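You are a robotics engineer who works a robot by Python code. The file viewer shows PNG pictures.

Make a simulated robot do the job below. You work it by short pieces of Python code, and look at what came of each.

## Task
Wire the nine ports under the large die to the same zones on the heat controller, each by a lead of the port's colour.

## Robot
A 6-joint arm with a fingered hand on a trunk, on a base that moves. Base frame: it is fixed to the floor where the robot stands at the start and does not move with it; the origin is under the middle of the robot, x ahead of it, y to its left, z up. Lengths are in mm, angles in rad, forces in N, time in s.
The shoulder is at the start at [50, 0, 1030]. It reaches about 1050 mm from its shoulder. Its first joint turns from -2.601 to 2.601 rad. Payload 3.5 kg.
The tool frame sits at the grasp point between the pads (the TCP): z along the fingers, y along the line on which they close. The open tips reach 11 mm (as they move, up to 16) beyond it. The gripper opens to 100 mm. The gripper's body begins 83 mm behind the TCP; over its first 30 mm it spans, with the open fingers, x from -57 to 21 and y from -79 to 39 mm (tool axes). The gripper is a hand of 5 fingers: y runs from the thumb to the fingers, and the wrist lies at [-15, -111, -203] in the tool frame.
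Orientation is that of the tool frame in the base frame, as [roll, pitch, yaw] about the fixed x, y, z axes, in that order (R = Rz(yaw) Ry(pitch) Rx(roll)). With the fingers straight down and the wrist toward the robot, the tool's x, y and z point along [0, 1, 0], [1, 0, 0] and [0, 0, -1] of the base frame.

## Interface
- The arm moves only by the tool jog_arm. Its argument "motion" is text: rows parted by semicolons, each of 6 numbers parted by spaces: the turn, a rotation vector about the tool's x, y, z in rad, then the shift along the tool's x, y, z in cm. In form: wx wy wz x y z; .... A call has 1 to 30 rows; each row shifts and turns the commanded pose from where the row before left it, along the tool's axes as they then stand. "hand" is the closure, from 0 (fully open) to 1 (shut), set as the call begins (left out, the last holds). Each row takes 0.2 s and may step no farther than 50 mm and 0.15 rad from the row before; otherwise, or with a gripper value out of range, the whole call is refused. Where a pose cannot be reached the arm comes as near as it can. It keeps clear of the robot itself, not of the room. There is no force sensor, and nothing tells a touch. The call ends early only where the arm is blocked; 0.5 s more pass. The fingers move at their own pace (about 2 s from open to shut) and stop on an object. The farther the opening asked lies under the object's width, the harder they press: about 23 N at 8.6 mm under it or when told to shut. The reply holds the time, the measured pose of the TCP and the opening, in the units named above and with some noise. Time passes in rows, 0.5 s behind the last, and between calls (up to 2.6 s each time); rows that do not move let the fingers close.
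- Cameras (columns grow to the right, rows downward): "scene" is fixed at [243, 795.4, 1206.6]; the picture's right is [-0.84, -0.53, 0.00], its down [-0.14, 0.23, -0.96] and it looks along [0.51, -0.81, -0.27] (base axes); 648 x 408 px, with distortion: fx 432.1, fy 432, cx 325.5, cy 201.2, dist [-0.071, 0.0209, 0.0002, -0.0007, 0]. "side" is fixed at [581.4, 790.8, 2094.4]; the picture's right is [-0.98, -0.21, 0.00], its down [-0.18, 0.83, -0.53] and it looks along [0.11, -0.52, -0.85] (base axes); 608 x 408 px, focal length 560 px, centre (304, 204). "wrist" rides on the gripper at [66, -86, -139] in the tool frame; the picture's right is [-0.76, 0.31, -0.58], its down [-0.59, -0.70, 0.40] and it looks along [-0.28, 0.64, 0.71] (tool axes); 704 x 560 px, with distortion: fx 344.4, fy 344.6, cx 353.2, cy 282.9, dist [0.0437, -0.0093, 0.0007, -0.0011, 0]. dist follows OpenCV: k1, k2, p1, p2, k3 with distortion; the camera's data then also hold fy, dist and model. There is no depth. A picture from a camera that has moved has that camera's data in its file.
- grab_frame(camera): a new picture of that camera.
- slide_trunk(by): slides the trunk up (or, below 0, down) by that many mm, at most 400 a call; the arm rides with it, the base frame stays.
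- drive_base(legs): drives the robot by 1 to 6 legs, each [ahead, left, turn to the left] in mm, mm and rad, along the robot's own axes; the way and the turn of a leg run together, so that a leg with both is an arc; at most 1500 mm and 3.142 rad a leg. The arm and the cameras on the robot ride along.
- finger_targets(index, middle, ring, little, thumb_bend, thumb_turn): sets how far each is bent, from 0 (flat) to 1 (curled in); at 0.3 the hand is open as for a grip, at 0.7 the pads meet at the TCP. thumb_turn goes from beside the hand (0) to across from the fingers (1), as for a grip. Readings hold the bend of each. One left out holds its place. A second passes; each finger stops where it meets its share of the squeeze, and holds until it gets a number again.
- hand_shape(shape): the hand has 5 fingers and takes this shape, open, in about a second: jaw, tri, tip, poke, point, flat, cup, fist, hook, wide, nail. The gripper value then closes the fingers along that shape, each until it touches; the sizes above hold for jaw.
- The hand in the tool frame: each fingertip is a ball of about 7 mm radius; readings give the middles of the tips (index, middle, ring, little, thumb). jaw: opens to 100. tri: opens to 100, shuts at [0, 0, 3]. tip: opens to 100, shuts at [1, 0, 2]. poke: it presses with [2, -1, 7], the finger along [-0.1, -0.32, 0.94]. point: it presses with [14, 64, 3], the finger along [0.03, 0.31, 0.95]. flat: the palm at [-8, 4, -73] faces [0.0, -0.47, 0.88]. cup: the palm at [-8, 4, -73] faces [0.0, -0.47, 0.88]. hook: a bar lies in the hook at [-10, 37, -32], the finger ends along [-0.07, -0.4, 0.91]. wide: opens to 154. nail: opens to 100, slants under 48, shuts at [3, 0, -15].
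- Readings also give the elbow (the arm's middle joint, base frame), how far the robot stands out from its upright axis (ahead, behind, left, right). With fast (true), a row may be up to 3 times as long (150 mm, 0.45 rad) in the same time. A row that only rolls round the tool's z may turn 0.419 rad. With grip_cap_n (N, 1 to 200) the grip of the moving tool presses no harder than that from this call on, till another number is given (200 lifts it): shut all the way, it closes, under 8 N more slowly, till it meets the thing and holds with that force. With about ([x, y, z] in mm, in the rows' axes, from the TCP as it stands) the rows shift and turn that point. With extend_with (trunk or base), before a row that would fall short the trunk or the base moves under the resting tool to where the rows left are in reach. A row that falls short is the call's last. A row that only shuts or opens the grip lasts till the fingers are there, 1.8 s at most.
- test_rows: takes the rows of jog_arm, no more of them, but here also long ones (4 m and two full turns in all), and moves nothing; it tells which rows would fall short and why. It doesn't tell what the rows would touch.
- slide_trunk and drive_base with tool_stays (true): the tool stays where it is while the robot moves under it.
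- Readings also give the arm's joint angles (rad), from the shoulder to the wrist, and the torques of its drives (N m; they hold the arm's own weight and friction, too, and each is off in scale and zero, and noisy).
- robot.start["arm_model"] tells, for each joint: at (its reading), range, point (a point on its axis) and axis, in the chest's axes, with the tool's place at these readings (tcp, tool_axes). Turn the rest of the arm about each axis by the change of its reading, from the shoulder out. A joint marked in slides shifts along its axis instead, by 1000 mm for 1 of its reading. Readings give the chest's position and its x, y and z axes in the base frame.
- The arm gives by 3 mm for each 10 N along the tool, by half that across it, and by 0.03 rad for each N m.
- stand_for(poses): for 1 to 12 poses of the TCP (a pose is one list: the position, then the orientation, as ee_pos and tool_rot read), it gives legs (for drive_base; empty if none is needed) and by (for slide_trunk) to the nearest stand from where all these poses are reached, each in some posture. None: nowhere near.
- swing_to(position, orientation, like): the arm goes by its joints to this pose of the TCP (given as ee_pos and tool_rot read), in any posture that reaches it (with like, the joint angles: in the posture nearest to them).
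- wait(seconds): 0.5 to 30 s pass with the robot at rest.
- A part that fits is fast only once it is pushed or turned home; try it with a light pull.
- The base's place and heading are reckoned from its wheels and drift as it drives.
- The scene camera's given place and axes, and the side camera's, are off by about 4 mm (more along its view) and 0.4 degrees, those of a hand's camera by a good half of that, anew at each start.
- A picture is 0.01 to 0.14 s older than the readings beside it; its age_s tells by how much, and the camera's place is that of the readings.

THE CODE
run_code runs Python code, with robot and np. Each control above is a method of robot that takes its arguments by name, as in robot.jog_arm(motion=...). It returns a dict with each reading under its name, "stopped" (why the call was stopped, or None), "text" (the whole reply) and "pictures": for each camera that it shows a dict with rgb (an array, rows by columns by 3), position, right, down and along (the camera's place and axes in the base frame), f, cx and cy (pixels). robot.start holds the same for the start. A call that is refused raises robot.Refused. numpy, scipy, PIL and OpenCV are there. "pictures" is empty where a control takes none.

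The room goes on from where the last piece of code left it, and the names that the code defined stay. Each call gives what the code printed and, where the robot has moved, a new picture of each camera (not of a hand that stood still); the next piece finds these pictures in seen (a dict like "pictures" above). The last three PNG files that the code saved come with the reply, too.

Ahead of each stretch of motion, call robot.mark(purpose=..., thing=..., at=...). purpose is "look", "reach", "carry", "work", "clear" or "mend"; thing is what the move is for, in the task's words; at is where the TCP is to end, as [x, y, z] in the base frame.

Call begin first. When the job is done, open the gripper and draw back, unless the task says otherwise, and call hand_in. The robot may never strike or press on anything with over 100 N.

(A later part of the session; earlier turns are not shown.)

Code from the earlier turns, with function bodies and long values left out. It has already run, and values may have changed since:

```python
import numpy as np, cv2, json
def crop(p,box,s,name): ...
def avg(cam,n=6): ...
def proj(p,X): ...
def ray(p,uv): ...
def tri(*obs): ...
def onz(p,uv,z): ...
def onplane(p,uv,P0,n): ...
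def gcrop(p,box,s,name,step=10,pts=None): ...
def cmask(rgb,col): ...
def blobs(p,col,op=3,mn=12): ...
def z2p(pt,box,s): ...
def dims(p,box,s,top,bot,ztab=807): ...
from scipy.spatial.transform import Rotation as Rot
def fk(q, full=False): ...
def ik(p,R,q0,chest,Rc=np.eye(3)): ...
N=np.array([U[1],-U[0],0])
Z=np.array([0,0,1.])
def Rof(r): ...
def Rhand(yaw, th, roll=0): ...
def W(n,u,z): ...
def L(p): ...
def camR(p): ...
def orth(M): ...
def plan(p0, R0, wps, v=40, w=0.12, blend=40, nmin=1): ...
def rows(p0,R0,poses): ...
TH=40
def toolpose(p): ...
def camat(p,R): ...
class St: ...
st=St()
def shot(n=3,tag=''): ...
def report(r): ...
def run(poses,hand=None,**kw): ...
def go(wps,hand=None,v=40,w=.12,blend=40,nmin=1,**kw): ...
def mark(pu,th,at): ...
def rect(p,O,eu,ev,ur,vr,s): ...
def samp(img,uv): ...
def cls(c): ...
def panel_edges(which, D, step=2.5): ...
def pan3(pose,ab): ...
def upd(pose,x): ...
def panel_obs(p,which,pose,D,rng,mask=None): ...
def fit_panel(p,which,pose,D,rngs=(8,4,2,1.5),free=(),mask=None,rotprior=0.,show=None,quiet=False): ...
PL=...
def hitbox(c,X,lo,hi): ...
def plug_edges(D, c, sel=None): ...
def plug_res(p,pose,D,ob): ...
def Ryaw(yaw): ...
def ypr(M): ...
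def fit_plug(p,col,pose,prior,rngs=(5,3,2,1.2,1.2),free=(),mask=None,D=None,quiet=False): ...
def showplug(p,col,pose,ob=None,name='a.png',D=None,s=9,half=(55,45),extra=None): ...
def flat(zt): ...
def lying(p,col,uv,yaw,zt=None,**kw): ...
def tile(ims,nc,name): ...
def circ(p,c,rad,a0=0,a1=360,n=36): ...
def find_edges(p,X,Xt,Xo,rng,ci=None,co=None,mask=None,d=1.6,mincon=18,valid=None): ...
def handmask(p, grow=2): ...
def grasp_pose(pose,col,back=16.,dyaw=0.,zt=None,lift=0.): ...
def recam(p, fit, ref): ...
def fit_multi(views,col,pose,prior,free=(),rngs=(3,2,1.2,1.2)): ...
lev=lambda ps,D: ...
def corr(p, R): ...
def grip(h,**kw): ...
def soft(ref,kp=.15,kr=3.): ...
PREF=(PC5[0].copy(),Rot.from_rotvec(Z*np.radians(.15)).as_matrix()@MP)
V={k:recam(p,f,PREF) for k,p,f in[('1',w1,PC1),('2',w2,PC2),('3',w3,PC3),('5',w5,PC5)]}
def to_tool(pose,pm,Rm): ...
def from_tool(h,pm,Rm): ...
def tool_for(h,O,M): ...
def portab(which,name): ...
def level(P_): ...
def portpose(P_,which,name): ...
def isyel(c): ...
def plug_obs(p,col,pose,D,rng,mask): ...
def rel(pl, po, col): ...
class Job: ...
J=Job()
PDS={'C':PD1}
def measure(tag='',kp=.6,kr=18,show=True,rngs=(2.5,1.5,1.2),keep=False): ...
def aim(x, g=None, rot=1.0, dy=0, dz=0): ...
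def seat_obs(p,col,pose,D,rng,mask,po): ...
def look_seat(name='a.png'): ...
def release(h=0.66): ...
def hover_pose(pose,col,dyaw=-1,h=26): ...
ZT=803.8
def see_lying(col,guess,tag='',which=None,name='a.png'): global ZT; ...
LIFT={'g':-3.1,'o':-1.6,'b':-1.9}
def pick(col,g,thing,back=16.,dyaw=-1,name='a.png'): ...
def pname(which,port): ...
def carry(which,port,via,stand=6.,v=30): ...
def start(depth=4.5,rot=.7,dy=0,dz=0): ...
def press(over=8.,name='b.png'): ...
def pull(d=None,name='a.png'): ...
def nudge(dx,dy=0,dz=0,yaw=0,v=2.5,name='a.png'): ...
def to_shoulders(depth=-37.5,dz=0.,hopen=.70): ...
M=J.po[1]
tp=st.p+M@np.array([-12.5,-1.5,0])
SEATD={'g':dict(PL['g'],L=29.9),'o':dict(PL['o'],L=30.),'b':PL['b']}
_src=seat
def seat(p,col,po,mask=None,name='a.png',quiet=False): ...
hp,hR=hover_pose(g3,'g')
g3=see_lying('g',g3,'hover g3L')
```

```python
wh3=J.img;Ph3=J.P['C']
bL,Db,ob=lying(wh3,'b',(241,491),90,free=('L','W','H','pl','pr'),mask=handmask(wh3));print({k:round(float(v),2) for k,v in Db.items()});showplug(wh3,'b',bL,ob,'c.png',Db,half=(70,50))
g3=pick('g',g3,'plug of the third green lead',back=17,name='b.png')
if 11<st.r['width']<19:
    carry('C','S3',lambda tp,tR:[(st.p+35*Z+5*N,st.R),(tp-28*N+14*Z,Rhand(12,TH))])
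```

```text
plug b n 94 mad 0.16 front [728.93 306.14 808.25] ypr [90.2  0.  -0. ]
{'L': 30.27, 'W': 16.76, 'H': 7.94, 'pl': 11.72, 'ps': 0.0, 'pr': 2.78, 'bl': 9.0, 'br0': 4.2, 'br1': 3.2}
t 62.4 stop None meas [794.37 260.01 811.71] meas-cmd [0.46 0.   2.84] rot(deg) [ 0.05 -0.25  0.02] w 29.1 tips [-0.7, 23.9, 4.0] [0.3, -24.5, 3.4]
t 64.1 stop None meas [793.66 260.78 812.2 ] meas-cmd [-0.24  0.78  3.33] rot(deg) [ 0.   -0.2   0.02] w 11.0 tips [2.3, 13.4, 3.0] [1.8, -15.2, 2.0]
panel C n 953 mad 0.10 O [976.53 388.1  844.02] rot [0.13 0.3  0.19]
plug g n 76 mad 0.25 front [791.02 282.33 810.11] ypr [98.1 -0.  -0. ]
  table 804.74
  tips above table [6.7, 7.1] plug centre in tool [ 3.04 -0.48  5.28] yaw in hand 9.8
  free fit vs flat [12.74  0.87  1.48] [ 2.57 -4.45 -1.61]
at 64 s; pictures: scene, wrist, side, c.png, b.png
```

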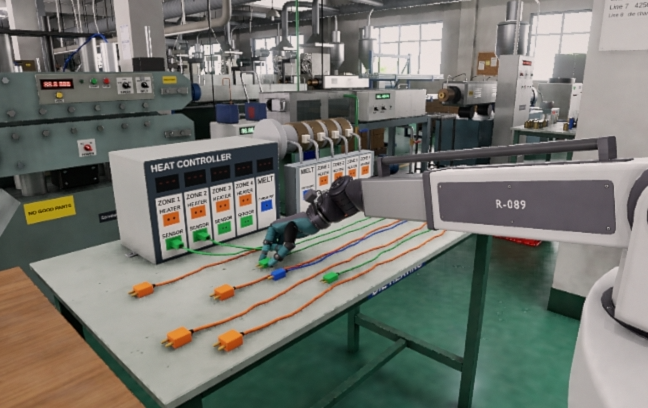

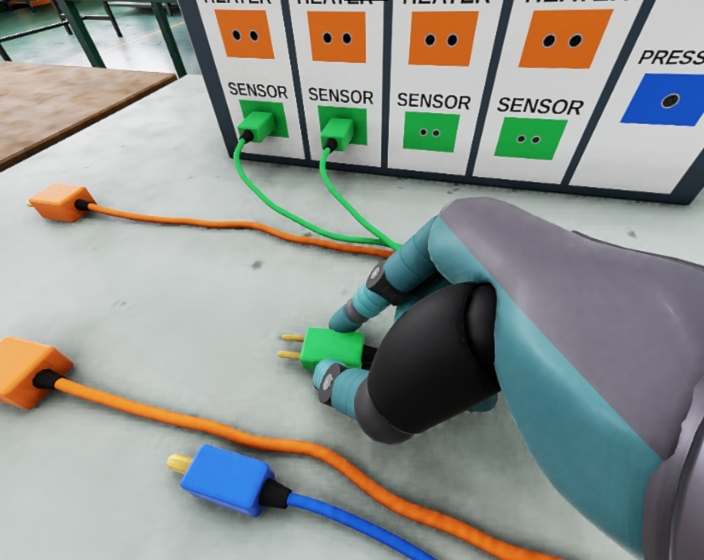

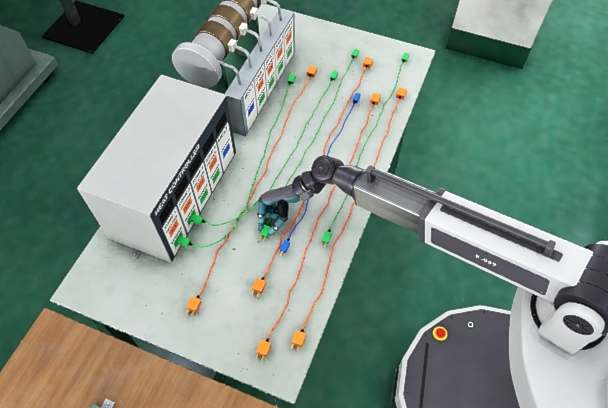

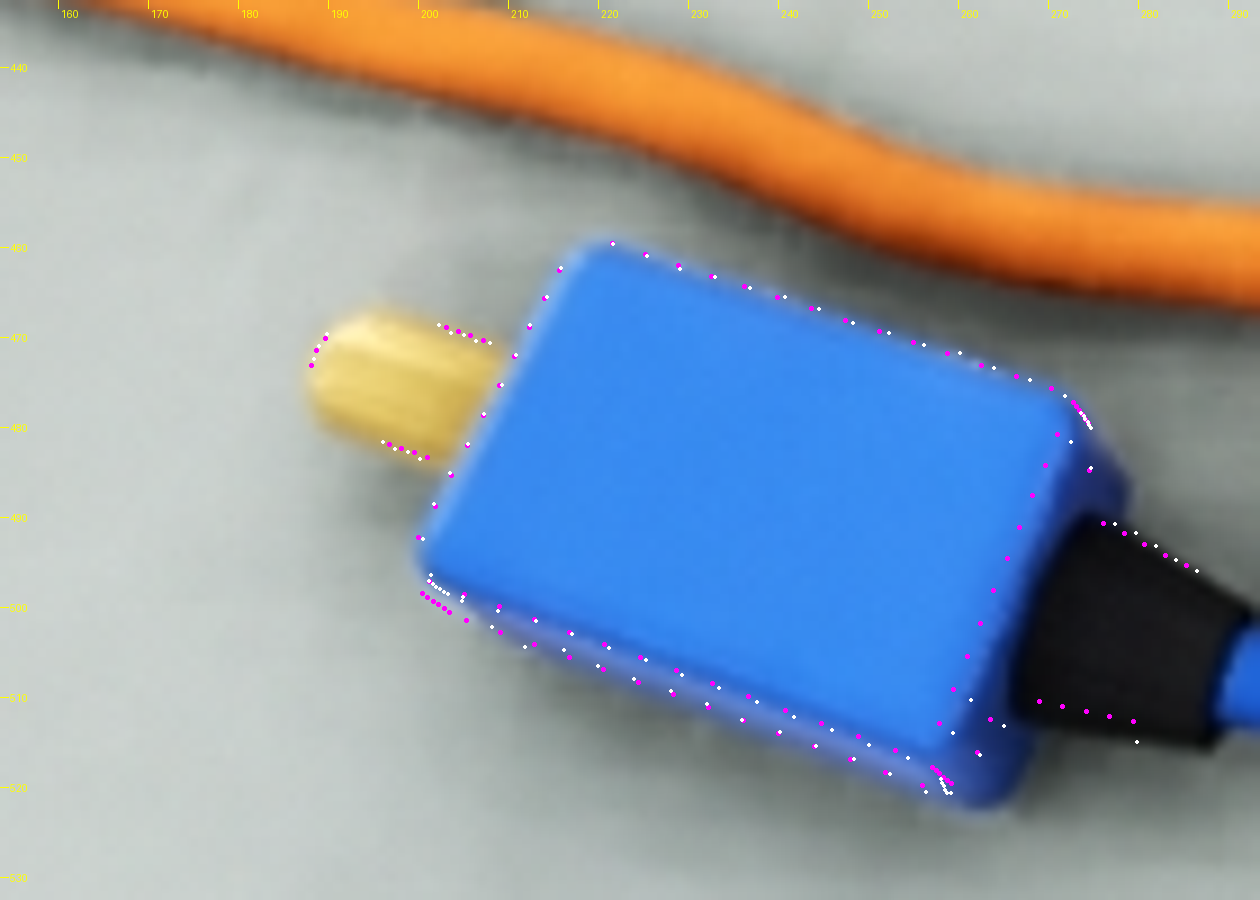

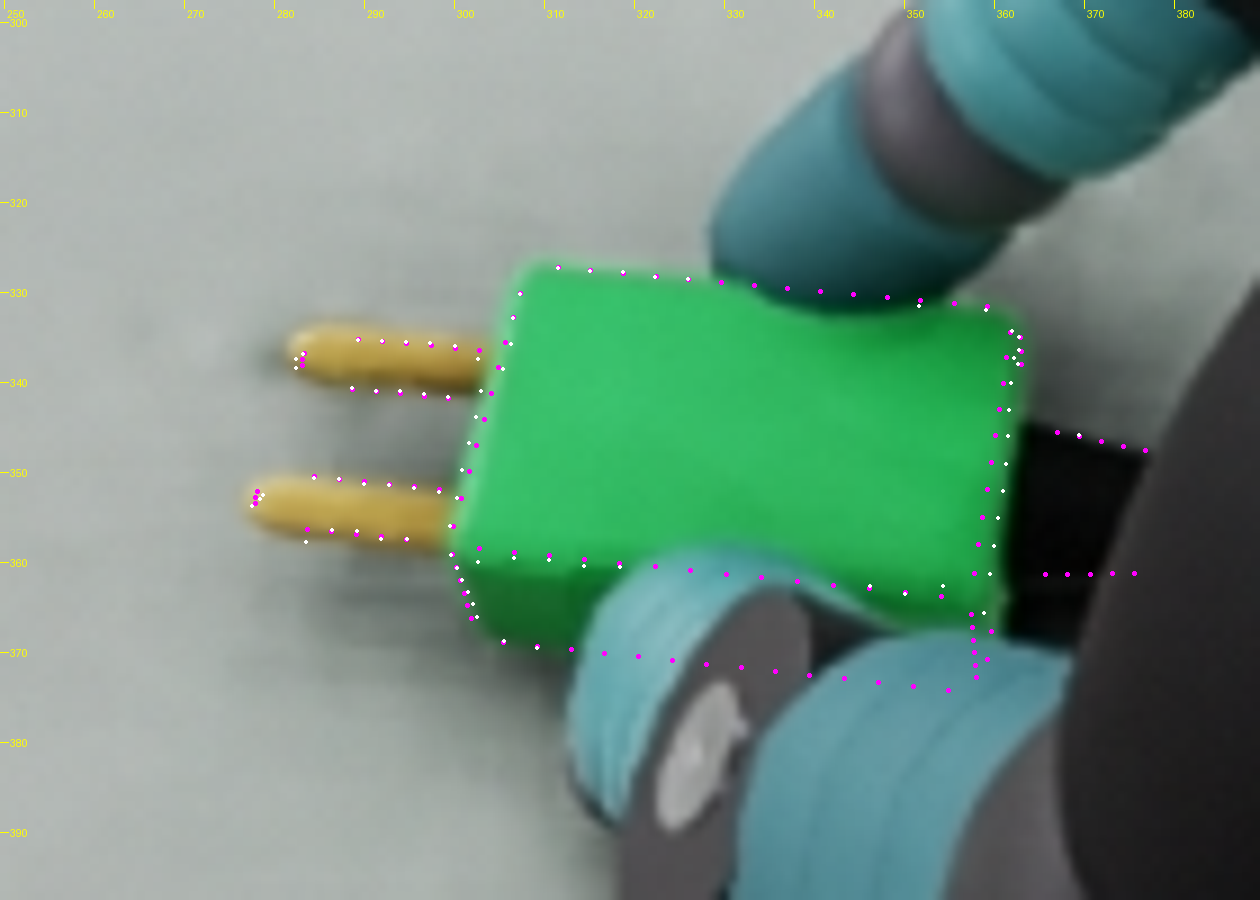

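```python
def inhand(col,g,name='a.png'):
    g1_=see_lying(col,g,'closed',name=name);pm,Rm=toolpose(J.img);J.H=to_tool(g1_,pm,Rm)
    print('  plug centre in tool',J.H[0]-16*J.H[1][:,0],'yaw in hand',round(ypr(g1_[1])[0]-ypr(Rm@Rhand(0,TH).T@Ryaw(0))[0],1))
    gf,_,_=fit_plug(J.img,col,g1_,soft(g1_,.05,1),mask=handmask(J.img),rngs=(2,1.5,1.2),quiet=True);print('  free fit vs flat',*rel(gf,g1_,col));return g1_
g3=inhand('g',g3)
g3=inhand('g',g3)
```

```text
panel C n 955 mad 0.10 O [976.5  388.1  844.01] rot [0.13 0.34 0.19]
plug g n 77 mad 0.24 front [790.93 282.32 810.24] ypr [98.09 -0.   -0.  ]
  table 804.87
  plug centre in tool [ 3.11 -0.58  5.17] yaw in hand 9.8
  free fit vs flat [12.72  0.75  1.26] [ 2.64 -4.41 -1.8 ]
panel C n 958 mad 0.10 O [976.51 388.1  844.01] rot [0.13 0.33 0.19]
plug g n 77 mad 0.25 front [790.95 282.29 810.21] ypr [97.9 -0.  -0. ]
  table 804.83
  plug centre in tool [ 3.07 -0.6   5.18] yaw in hand 9.6
  free fit vs flat [12.8   0.64  1.01] [ 2.85 -4.41 -2.01]
at 64 s; pictures: a.png
```

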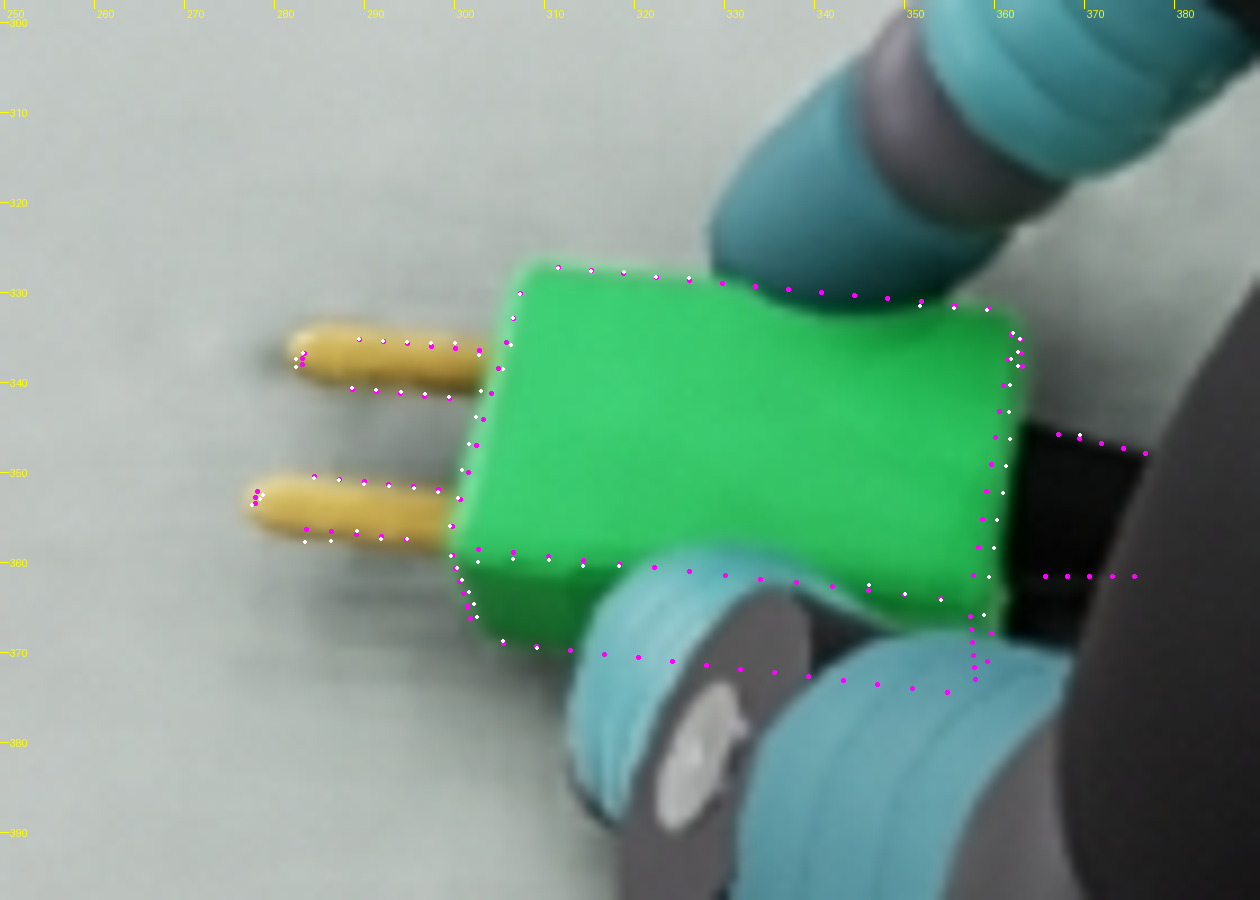

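```python
report(robot.wait(seconds=0.5))
g3=inhand('g',g3,'b.png')
def hprior(ref,k=1.):
    def f(ps,D):
        d=ref[1].T@((ps[0]-16*ps[1][:,0])-(ref[0]-16*ref[1][:,0]));w_=Rot.from_matrix(ref[1].T@ps[1]).as_rotvec()
        return k*np.r_[d*[.25,.3,1.0],w_*[16,20,4]]
    return f
def measure(tag='',k=1.,show=True,rngs=(4,2.5,1.5,1.2),keep=False):
    p=shot(1,tag);m=handmask(p);pm,Rm=toolpose(p)
    P_,_=fit_panel(p,J.which,J.P[J.which],PDS[J.which],rngs=(6,3,2,1.5),mask=m);J.P[J.which]=P_
    e=from_tool(J.H,pm,Rm);g,_,ob=fit_plug(p,J.col,e,hprior(e,k),mask=m,rngs=rngs,quiet=True)
    gfree,_,_=fit_plug(p,J.col,g,soft(e,.02,1),mask=m,rngs=(1.5,1.2),quiet=True)
    po=portpose(P_,J.which,J.port);t,a=rel(g,po,J.col);t2,a2=rel(gfree,po,J.col)
    print('  tip',t,'ypr',a,'| free',t2,a2,'| carried',rel(e,po,J.col)[0],'n',ob[2].sum())
    J.g,J.po,J.t,J.a,J.img,J.gfree=g,po,t,a,p,gfree
    if keep: J.H=to_tool(g,pm,Rm)
    hs=[po[0]+po[1][:,1]*s*PL[J.col]['ps'] for s in(-1,1)]
    J.I=showplug(p,J.col,g,ob,half=(70,50),extra=hs,name='a.png' if show is True else show)
    return t,a
carry('C','S3',lambda tp,tR:[(st.p+35*Z+5*N,st.R),(tp-28*N+14*Z,Rhand(12,TH))],stand=7)
```

```text
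t 64.7 stop None meas [793.87 260.65 811.94] meas-cmd [-0.03  0.65  3.07] rot(deg) [-0.02 -0.24  0.02] w 11.7 tips [1.8, 13.5, 3.0] [1.8, -16.2, 3.4]
panel C n 955 mad 0.11 O [976.53 388.2  843.93] rot [0.13 0.36 0.2 ]
plug g n 67 mad 0.25 front [792.31 280.21 810.23] ypr [88.05 -0.    0.  ]
  table 804.86
  plug centre in tool [ 1.59 -2.22  3.56] yaw in hand -0.2
  free fit vs flat [13.48 -0.25 -0.54] [ 1.56 -2.39  0.23]
t 68.2 stop None meas [938.71 247.09 845.81] meas-cmd [0.43 2.52 2.8 ] rot(deg) [-0.12 -0.27  0.13] w 12.3 tips [2.6, 12.7, 3.0] [1.1, -15.0, 3.1]
panel C n 940 mad 0.11 O [977.49 390.09 844.52] rot [ 0.12 -0.16  0.17]
  tip [-6.42  1.07  0.66] ypr [ 4.37 -1.37  0.19] | free [-6.38  1.08  0.71] [ 4.83 -2.36  0.79] | carried [-6.79 -0.6   0.03] n 72
at 68 s; pictures: scene, wrist, side, b.png, a.png
```

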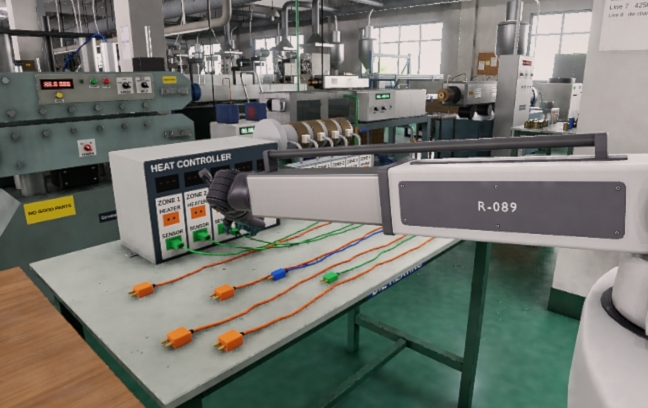

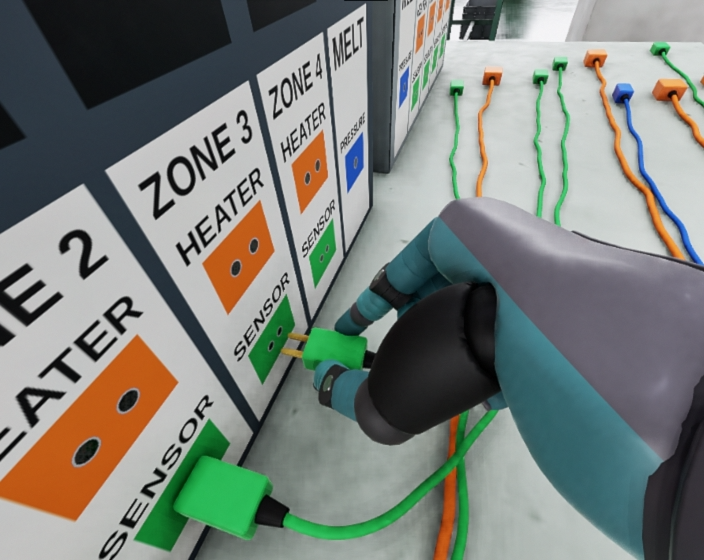

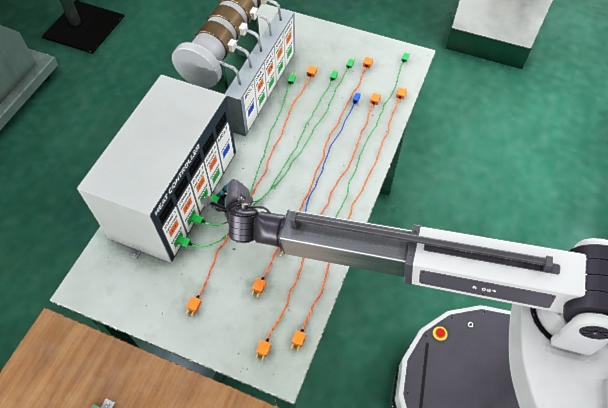

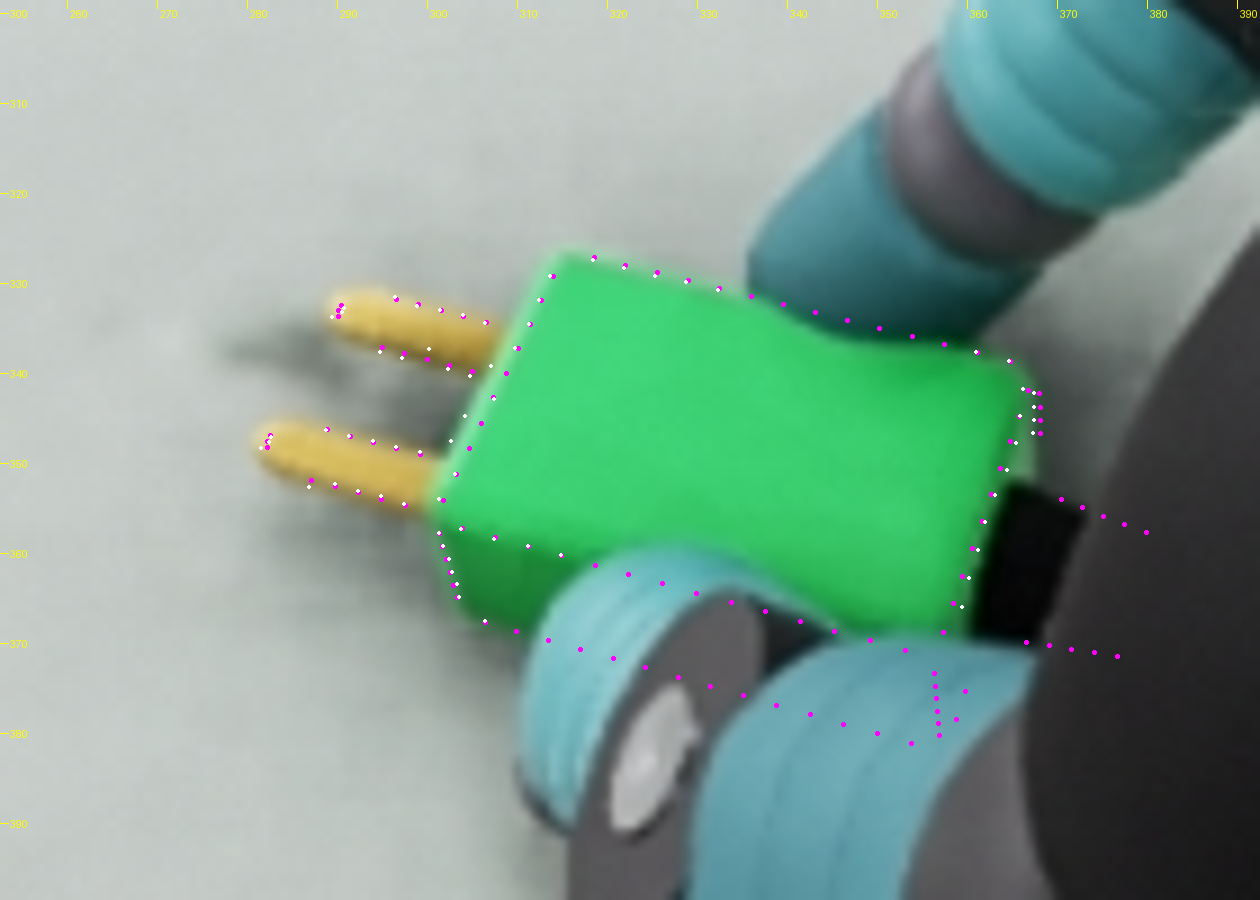

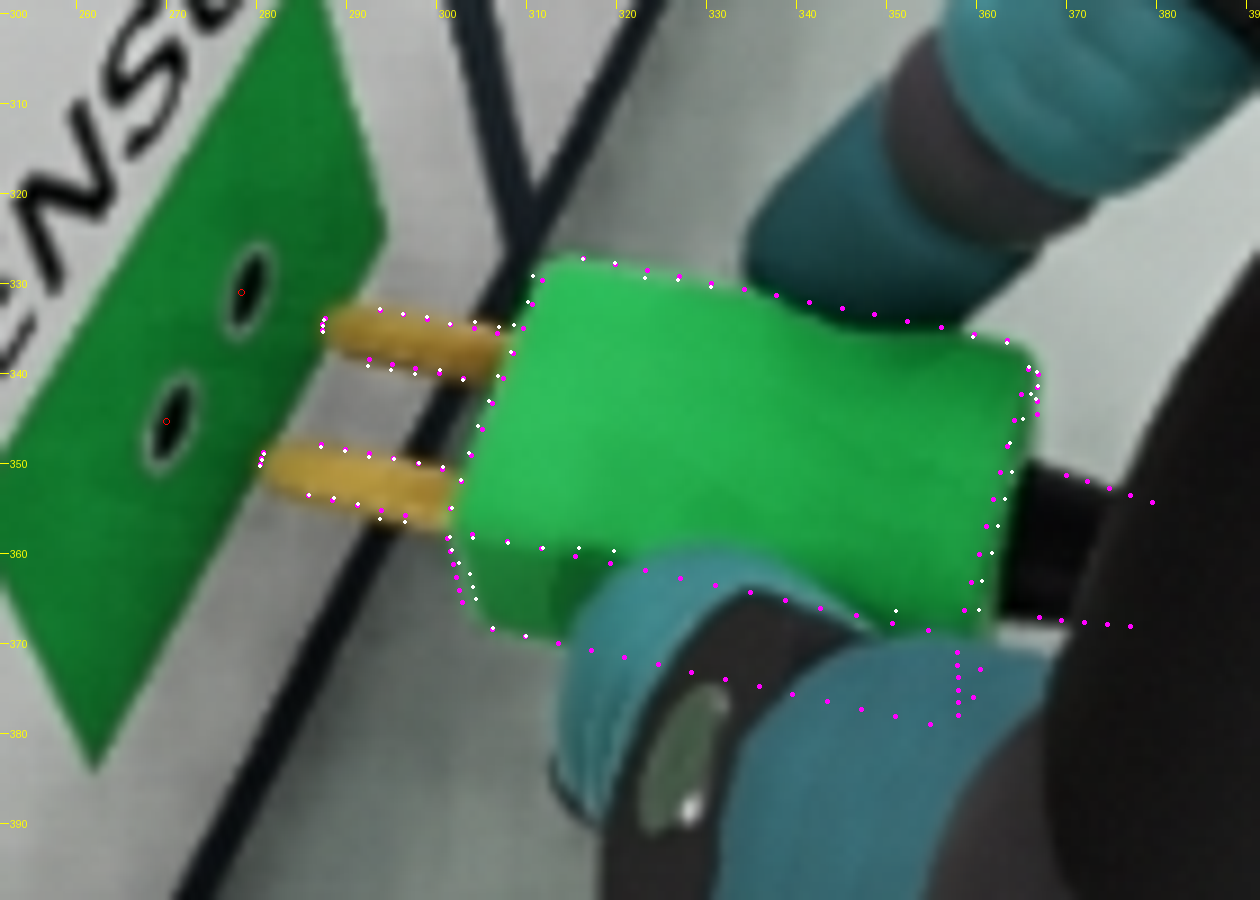

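```python
start(rot=.85)
```

```text
t 69.5 stop None meas [948.08 248.29 845.86] meas-cmd [-0.95  2.62  2.81] rot(deg) [ 0.13 -0.25  0.01] w 11.1 tips [1.4, 11.7, 3.2] [1.7, -16.0, 3.0]
[-0.14, 32.39, -2.08, -3.37, -1.08, 0.21, -0.19]
panel C n 913 mad 0.11 O [977.9  388.93 844.19] rot [ 0.23 -0.13  0.18]
  tip [2.42 0.3  1.1 ] ypr [-4.01 -0.95 -1.  ] | free [1.93 2.57 4.82] [-0.64 -6.43  2.72] | carried [ 2.19 -0.43  0.01] n 62
at 69 s; pictures: scene, wrist, side, a.png
```

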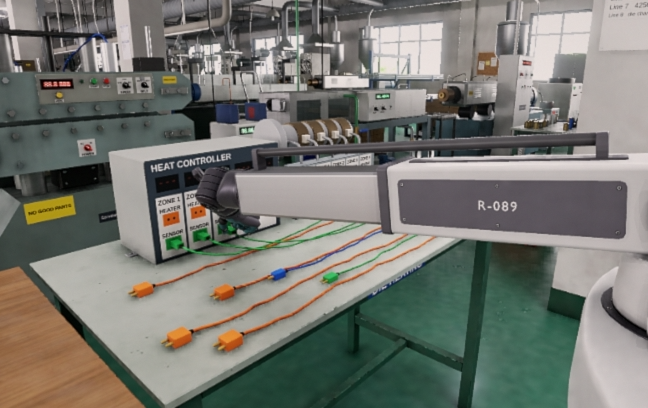

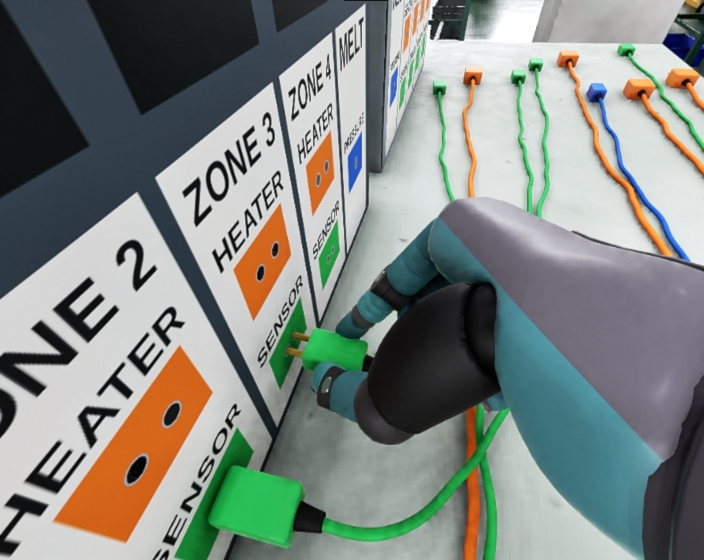

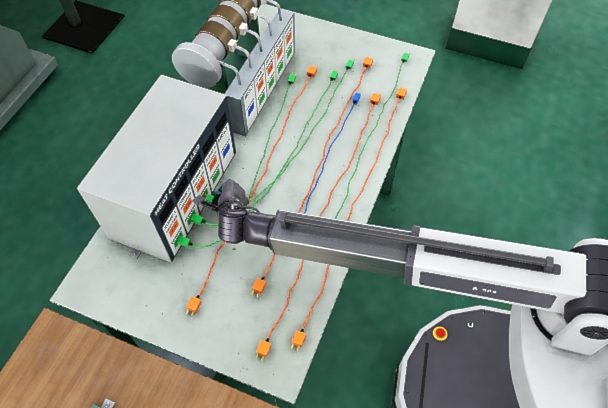

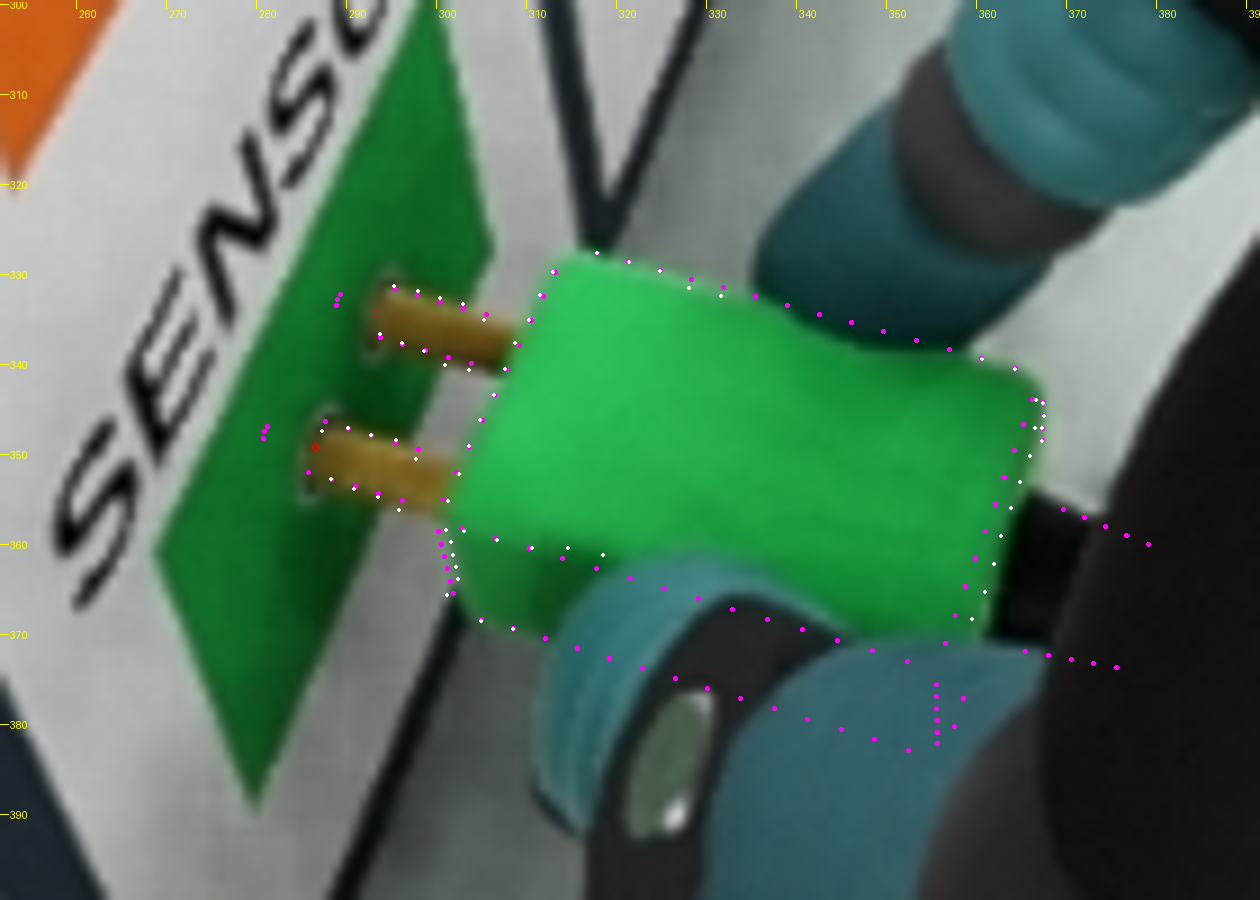

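```python
def press(over=8.,dy=0.,dz=-1.5,name='b.png',v=3.5):
    M=J.po[1];d=PL[J.col]['pl']-J.t[0];a=st.p+M[:,0]*(d-2);tp=st.p+M@np.array([d+over,dy,dz]);mark('work',J.name,st.pm+M[:,0]*d)
    go([(a,st.R),(tp,st.R)],v=v,blend=2);J.over=over;J.bias=(dy,dz);return look_seat(name)
def pull(d=None,name='a.png'):
    d=d or J.over+1.5;M=J.po[1];tp=st.p+M@np.array([-d,-J.bias[0]*.5,-J.bias[1]]);mark('work','light pull on the '+J.name,st.pm-M[:,0]*3)
    go([(tp,st.R)],v=4.5);return look_seat(name)
if press(dy=-.3)<0.45: pull()
```

```text
t 71.4 stop None meas [961.16 248.2  847.29] meas-cmd [-6.36  2.78  5.69] rot(deg) [ 0.01 -0.14 -0.18] w 12.4 tips [1.4, 13.3, 3.1] [-1.2, -14.0, 2.2]
  seat gap -0.07 yz [-0.04  0.02] ypr [ 0.55 -0.16  0.11] score 27
  hand depth -17.43 torques [-0.11, 34.15, -1.31, 15.51, -1.53, 1.92, 0.16]
t 72.4 stop None meas [956.48 247.41 847.25] meas-cmd [-1.54  1.86  4.18] rot(deg) [ 0.01 -0.27  0.21] w 11.4 tips [2.3, 12.9, 2.7] [1.8, -14.7, 2.3]
  seat gap 0.01 yz [-0.03  0.02] ypr [ 0.02 -1.22  0.58] score 30
  hand depth -20.45 torques [0.07, 28.62, -1.68, -7.29, -0.84, -0.57, -0.13]
at 72 s; pictures: scene, wrist, side, b.png, a.png
```

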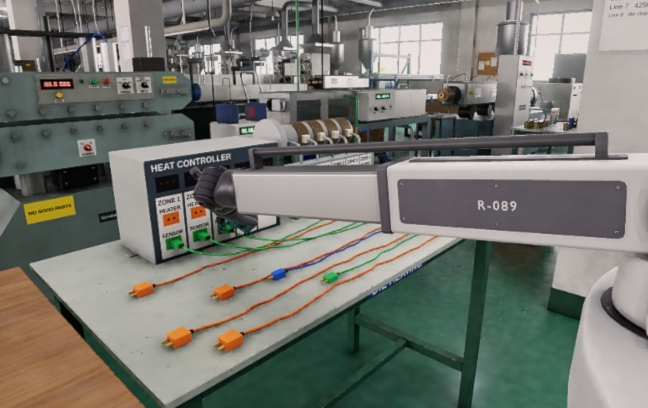

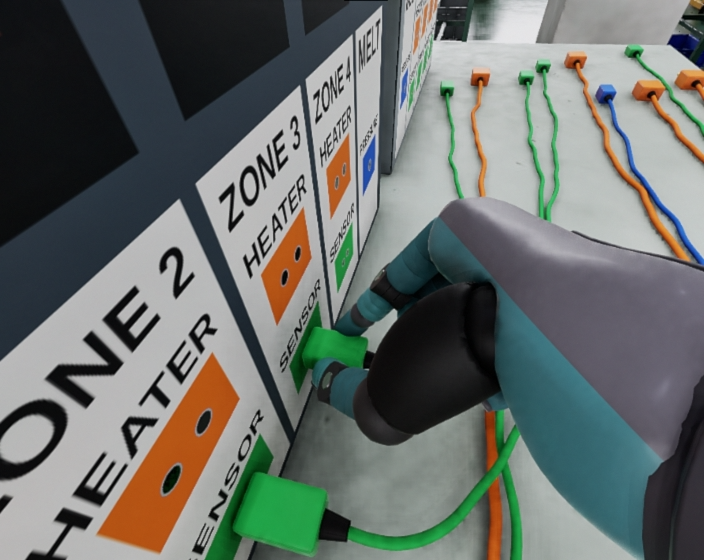

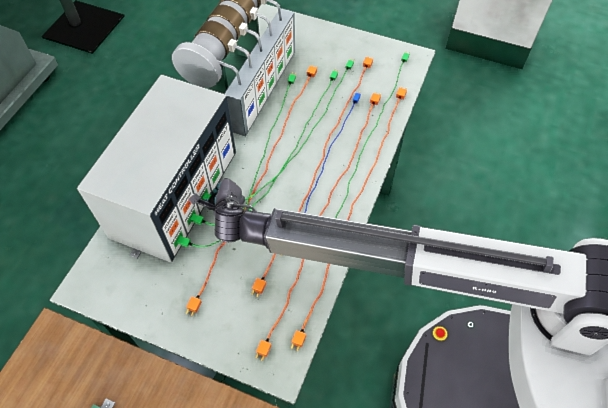

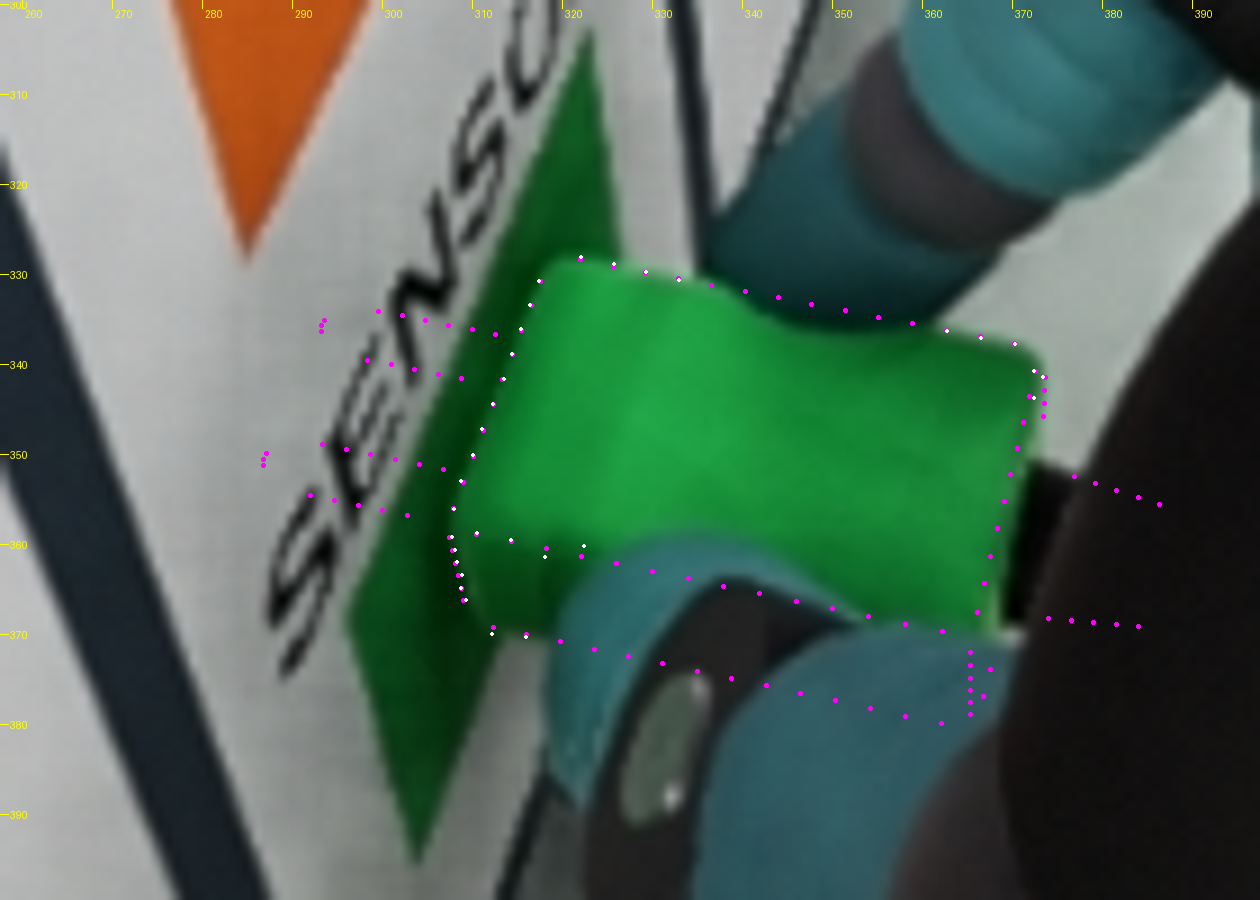

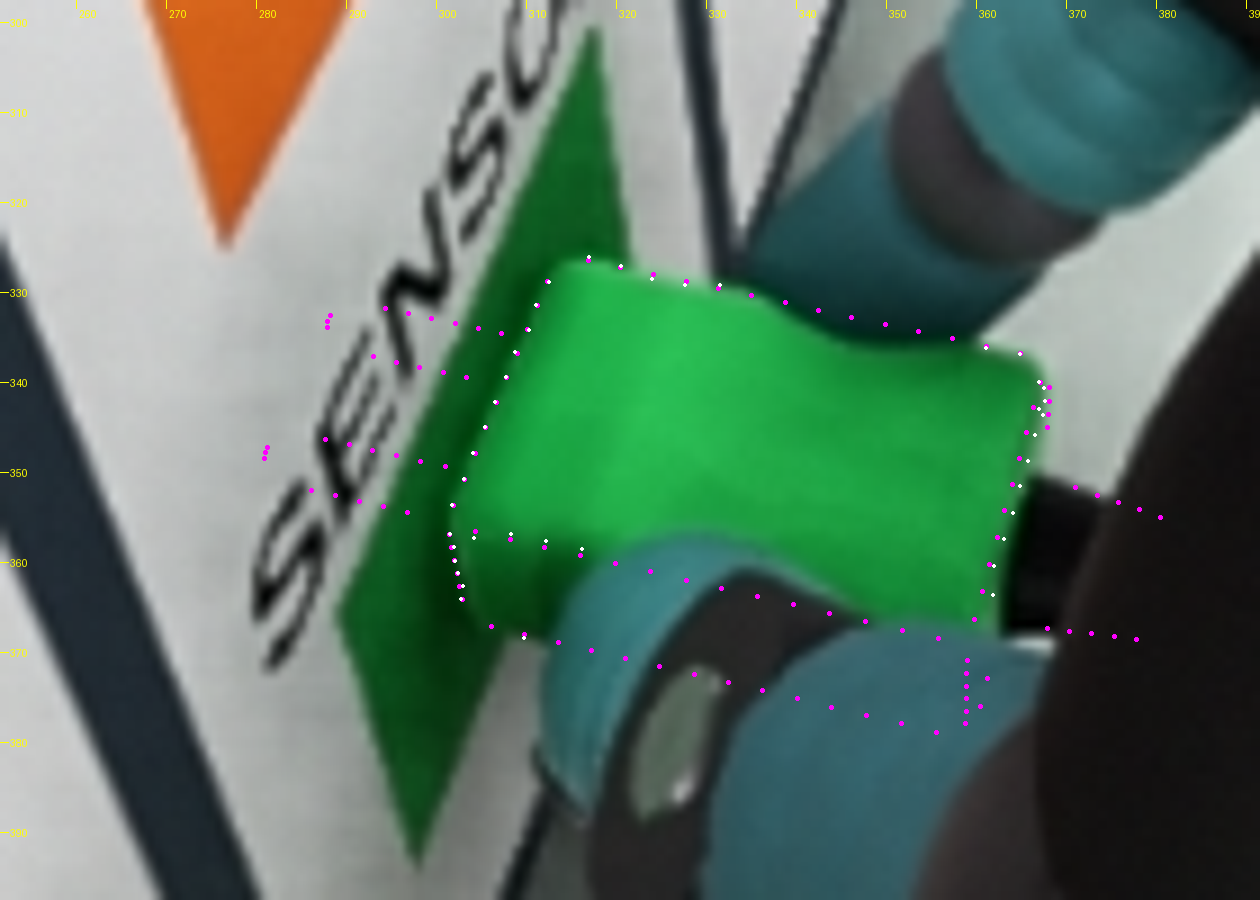

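```python
def guess(n,u,yaw,col): M=Ryaw(yaw);return W(n,u,ZT+PL[col]['H']/2)+M[:,0]*PL[col]['L']/2,M
def leave_to(g,col,thing,h=.66,mid=None,dyaw=-1,v=35):
    hp,hR=hover_pose(g,col,dyaw);release(h);mark('reach',thing,hp)
    a=st.p-25*N+32*Z
    go([(a,st.R)]+(mid(a,hp) if mid else [])+[(hp+22*Z-10*g[1][:,0],hR),(hp,hR)],v=v,w=.13,blend=25)
    return see_lying(col,g,'hover')
g4=leave_to(guess(639,223.5,90,'g'),'g','plug of the fourth green lead')
print(st.r['joint angles'])
```

```text
t 74.1 stop None meas [955.9  247.36 845.27] meas-cmd [-2.13  1.81  2.2 ] rot(deg) [ 0.05 -0.22 -0.02] w 29.0 tips [-0.7, 24.6, 4.8] [0.1, -24.9, 3.0]
t 78.6 stop None meas [640.07 213.12 842.45] meas-cmd [1.11 1.73 1.52] rot(deg) [0.12 0.08 0.07] w 28.7 tips [-0.7, 24.6, 4.8] [0.1, -24.9, 3.0]
panel C n 1031 mad 0.08 O [975.84 387.97 841.41] rot [0.09 0.45 0.09]
plug g n 65 mad 0.19 front [636.99 236.56 809.22] ypr [89.73 -0.    0.  ]
  table 803.85
[0.595, 1.368, 0.0, 0.028, 0.932, -1.087, -0.501]
at 79 s; pictures: scene, wrist, side, a.png
```

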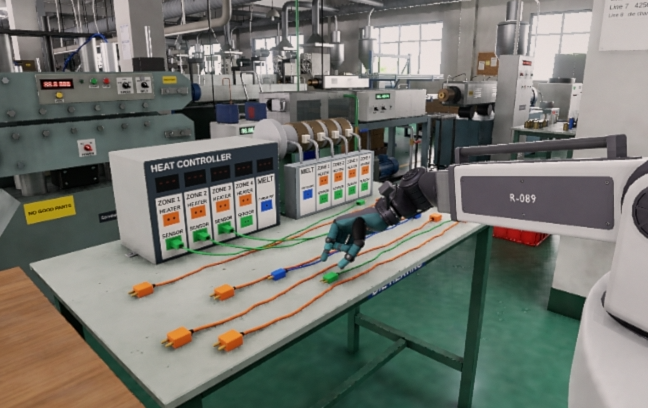

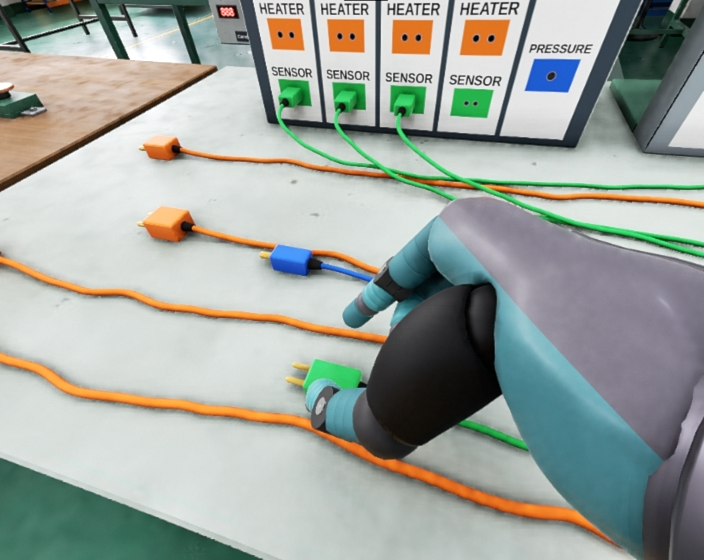

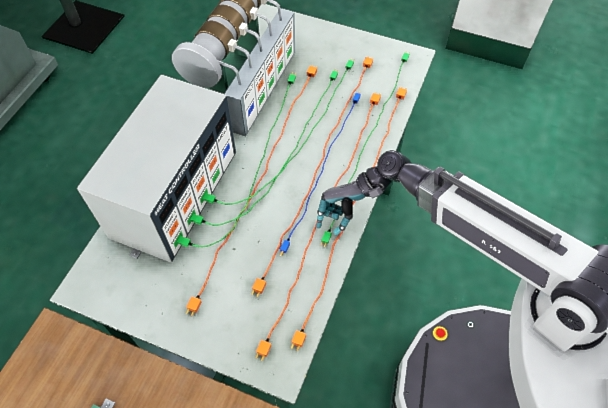

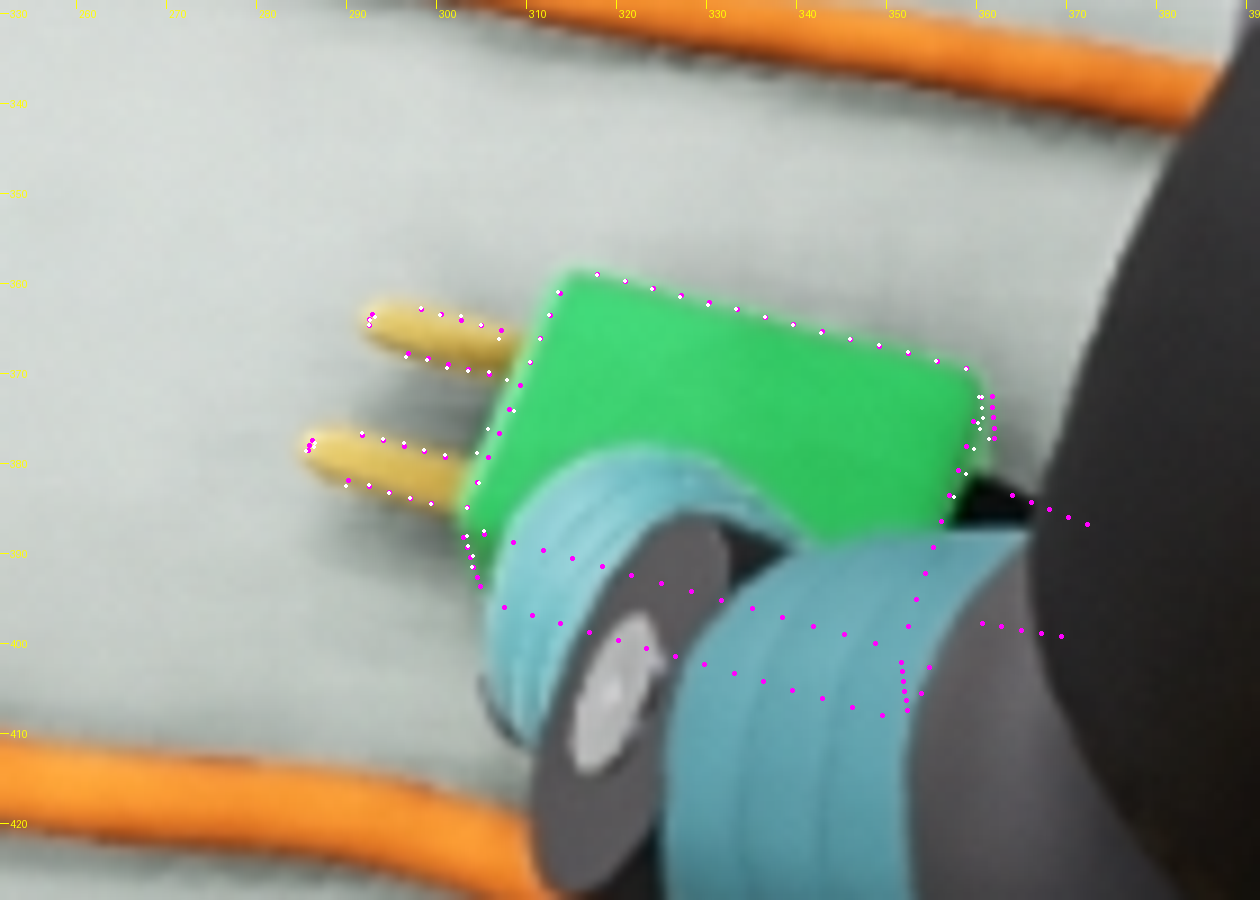

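```python
wh4=J.img;Ph4=J.P['C']
for uv in[(260,414),(300,419),(330,437),(330,328),(380,339)]: print(L(onz(wh4,uv,ZT+2.5)))
def pick(col,g,thing,back=17.,dyaw=-1,name='a.png',h=None,hz=0):
    J.col=col;gp,gR=grasp_pose(g,col,back=back,dyaw=dyaw,lift=LIFT[col]+hz);cp,cR=corr(gp,gR)
    mark('reach',thing,gp)
    go([(cp+12*Z,cR),(cp,cR)],v=11,blend=8,hand=h)
    r=robot.jog_arm(motion=';'.join(['0 0 0 0 0 0']*5),hand=1.0);report(r)
    g1_=inhand(col,g,name);pm,Rm=toolpose(J.img)
    print('  tips above table',[round(float((pm+Rm@np.array(r['fingertips'][t]))[2]-ZT),1) for t in(0,4)]);return g1_
g4=pick('g',g4,'plug of the fourth green lead',h=.72)
```

```text
[610.36 255.38 806.35]
[613.75 233.1  806.35]
[609.46 214.35 806.35]
[674.17 237.64 806.35]
[674.45 203.89 806.35]
t 79.9 stop None meas [635.01 214.1  813.27] meas-cmd [-0.73 -1.05  3.96] rot(deg) [ 0.38  0.14 -0.09] w 26.9 tips [-0.2, 20.3, 3.8] [3.1, -21.7, 3.3]
t 82.3 stop None meas [635.82 216.55 812.58] meas-cmd [0.08 1.41 3.27] rot(deg) [0.33 0.18 0.01] w 7.9 tips [1.6, 9.5, 2.4] [3.9, -17.5, 2.5]
panel C n 777 mad 0.10 O [975.99 388.82 842.42] rot [0.07 0.36 0.15]
plug g n 65 mad 0.20 front [631.71 237.61 809.73] ypr [87.81 -0.    0.  ]
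  table 804.35
  plug centre in tool [ 1.94 -4.83  5.39] yaw in hand -0.9
  free fit vs flat [13.4  -0.71 -1.47] [ 0.96 -0.79 -0.  ]
  tips above table [7.4, 8.9]
at 82 s; pictures: scene, wrist, side, a.png
```

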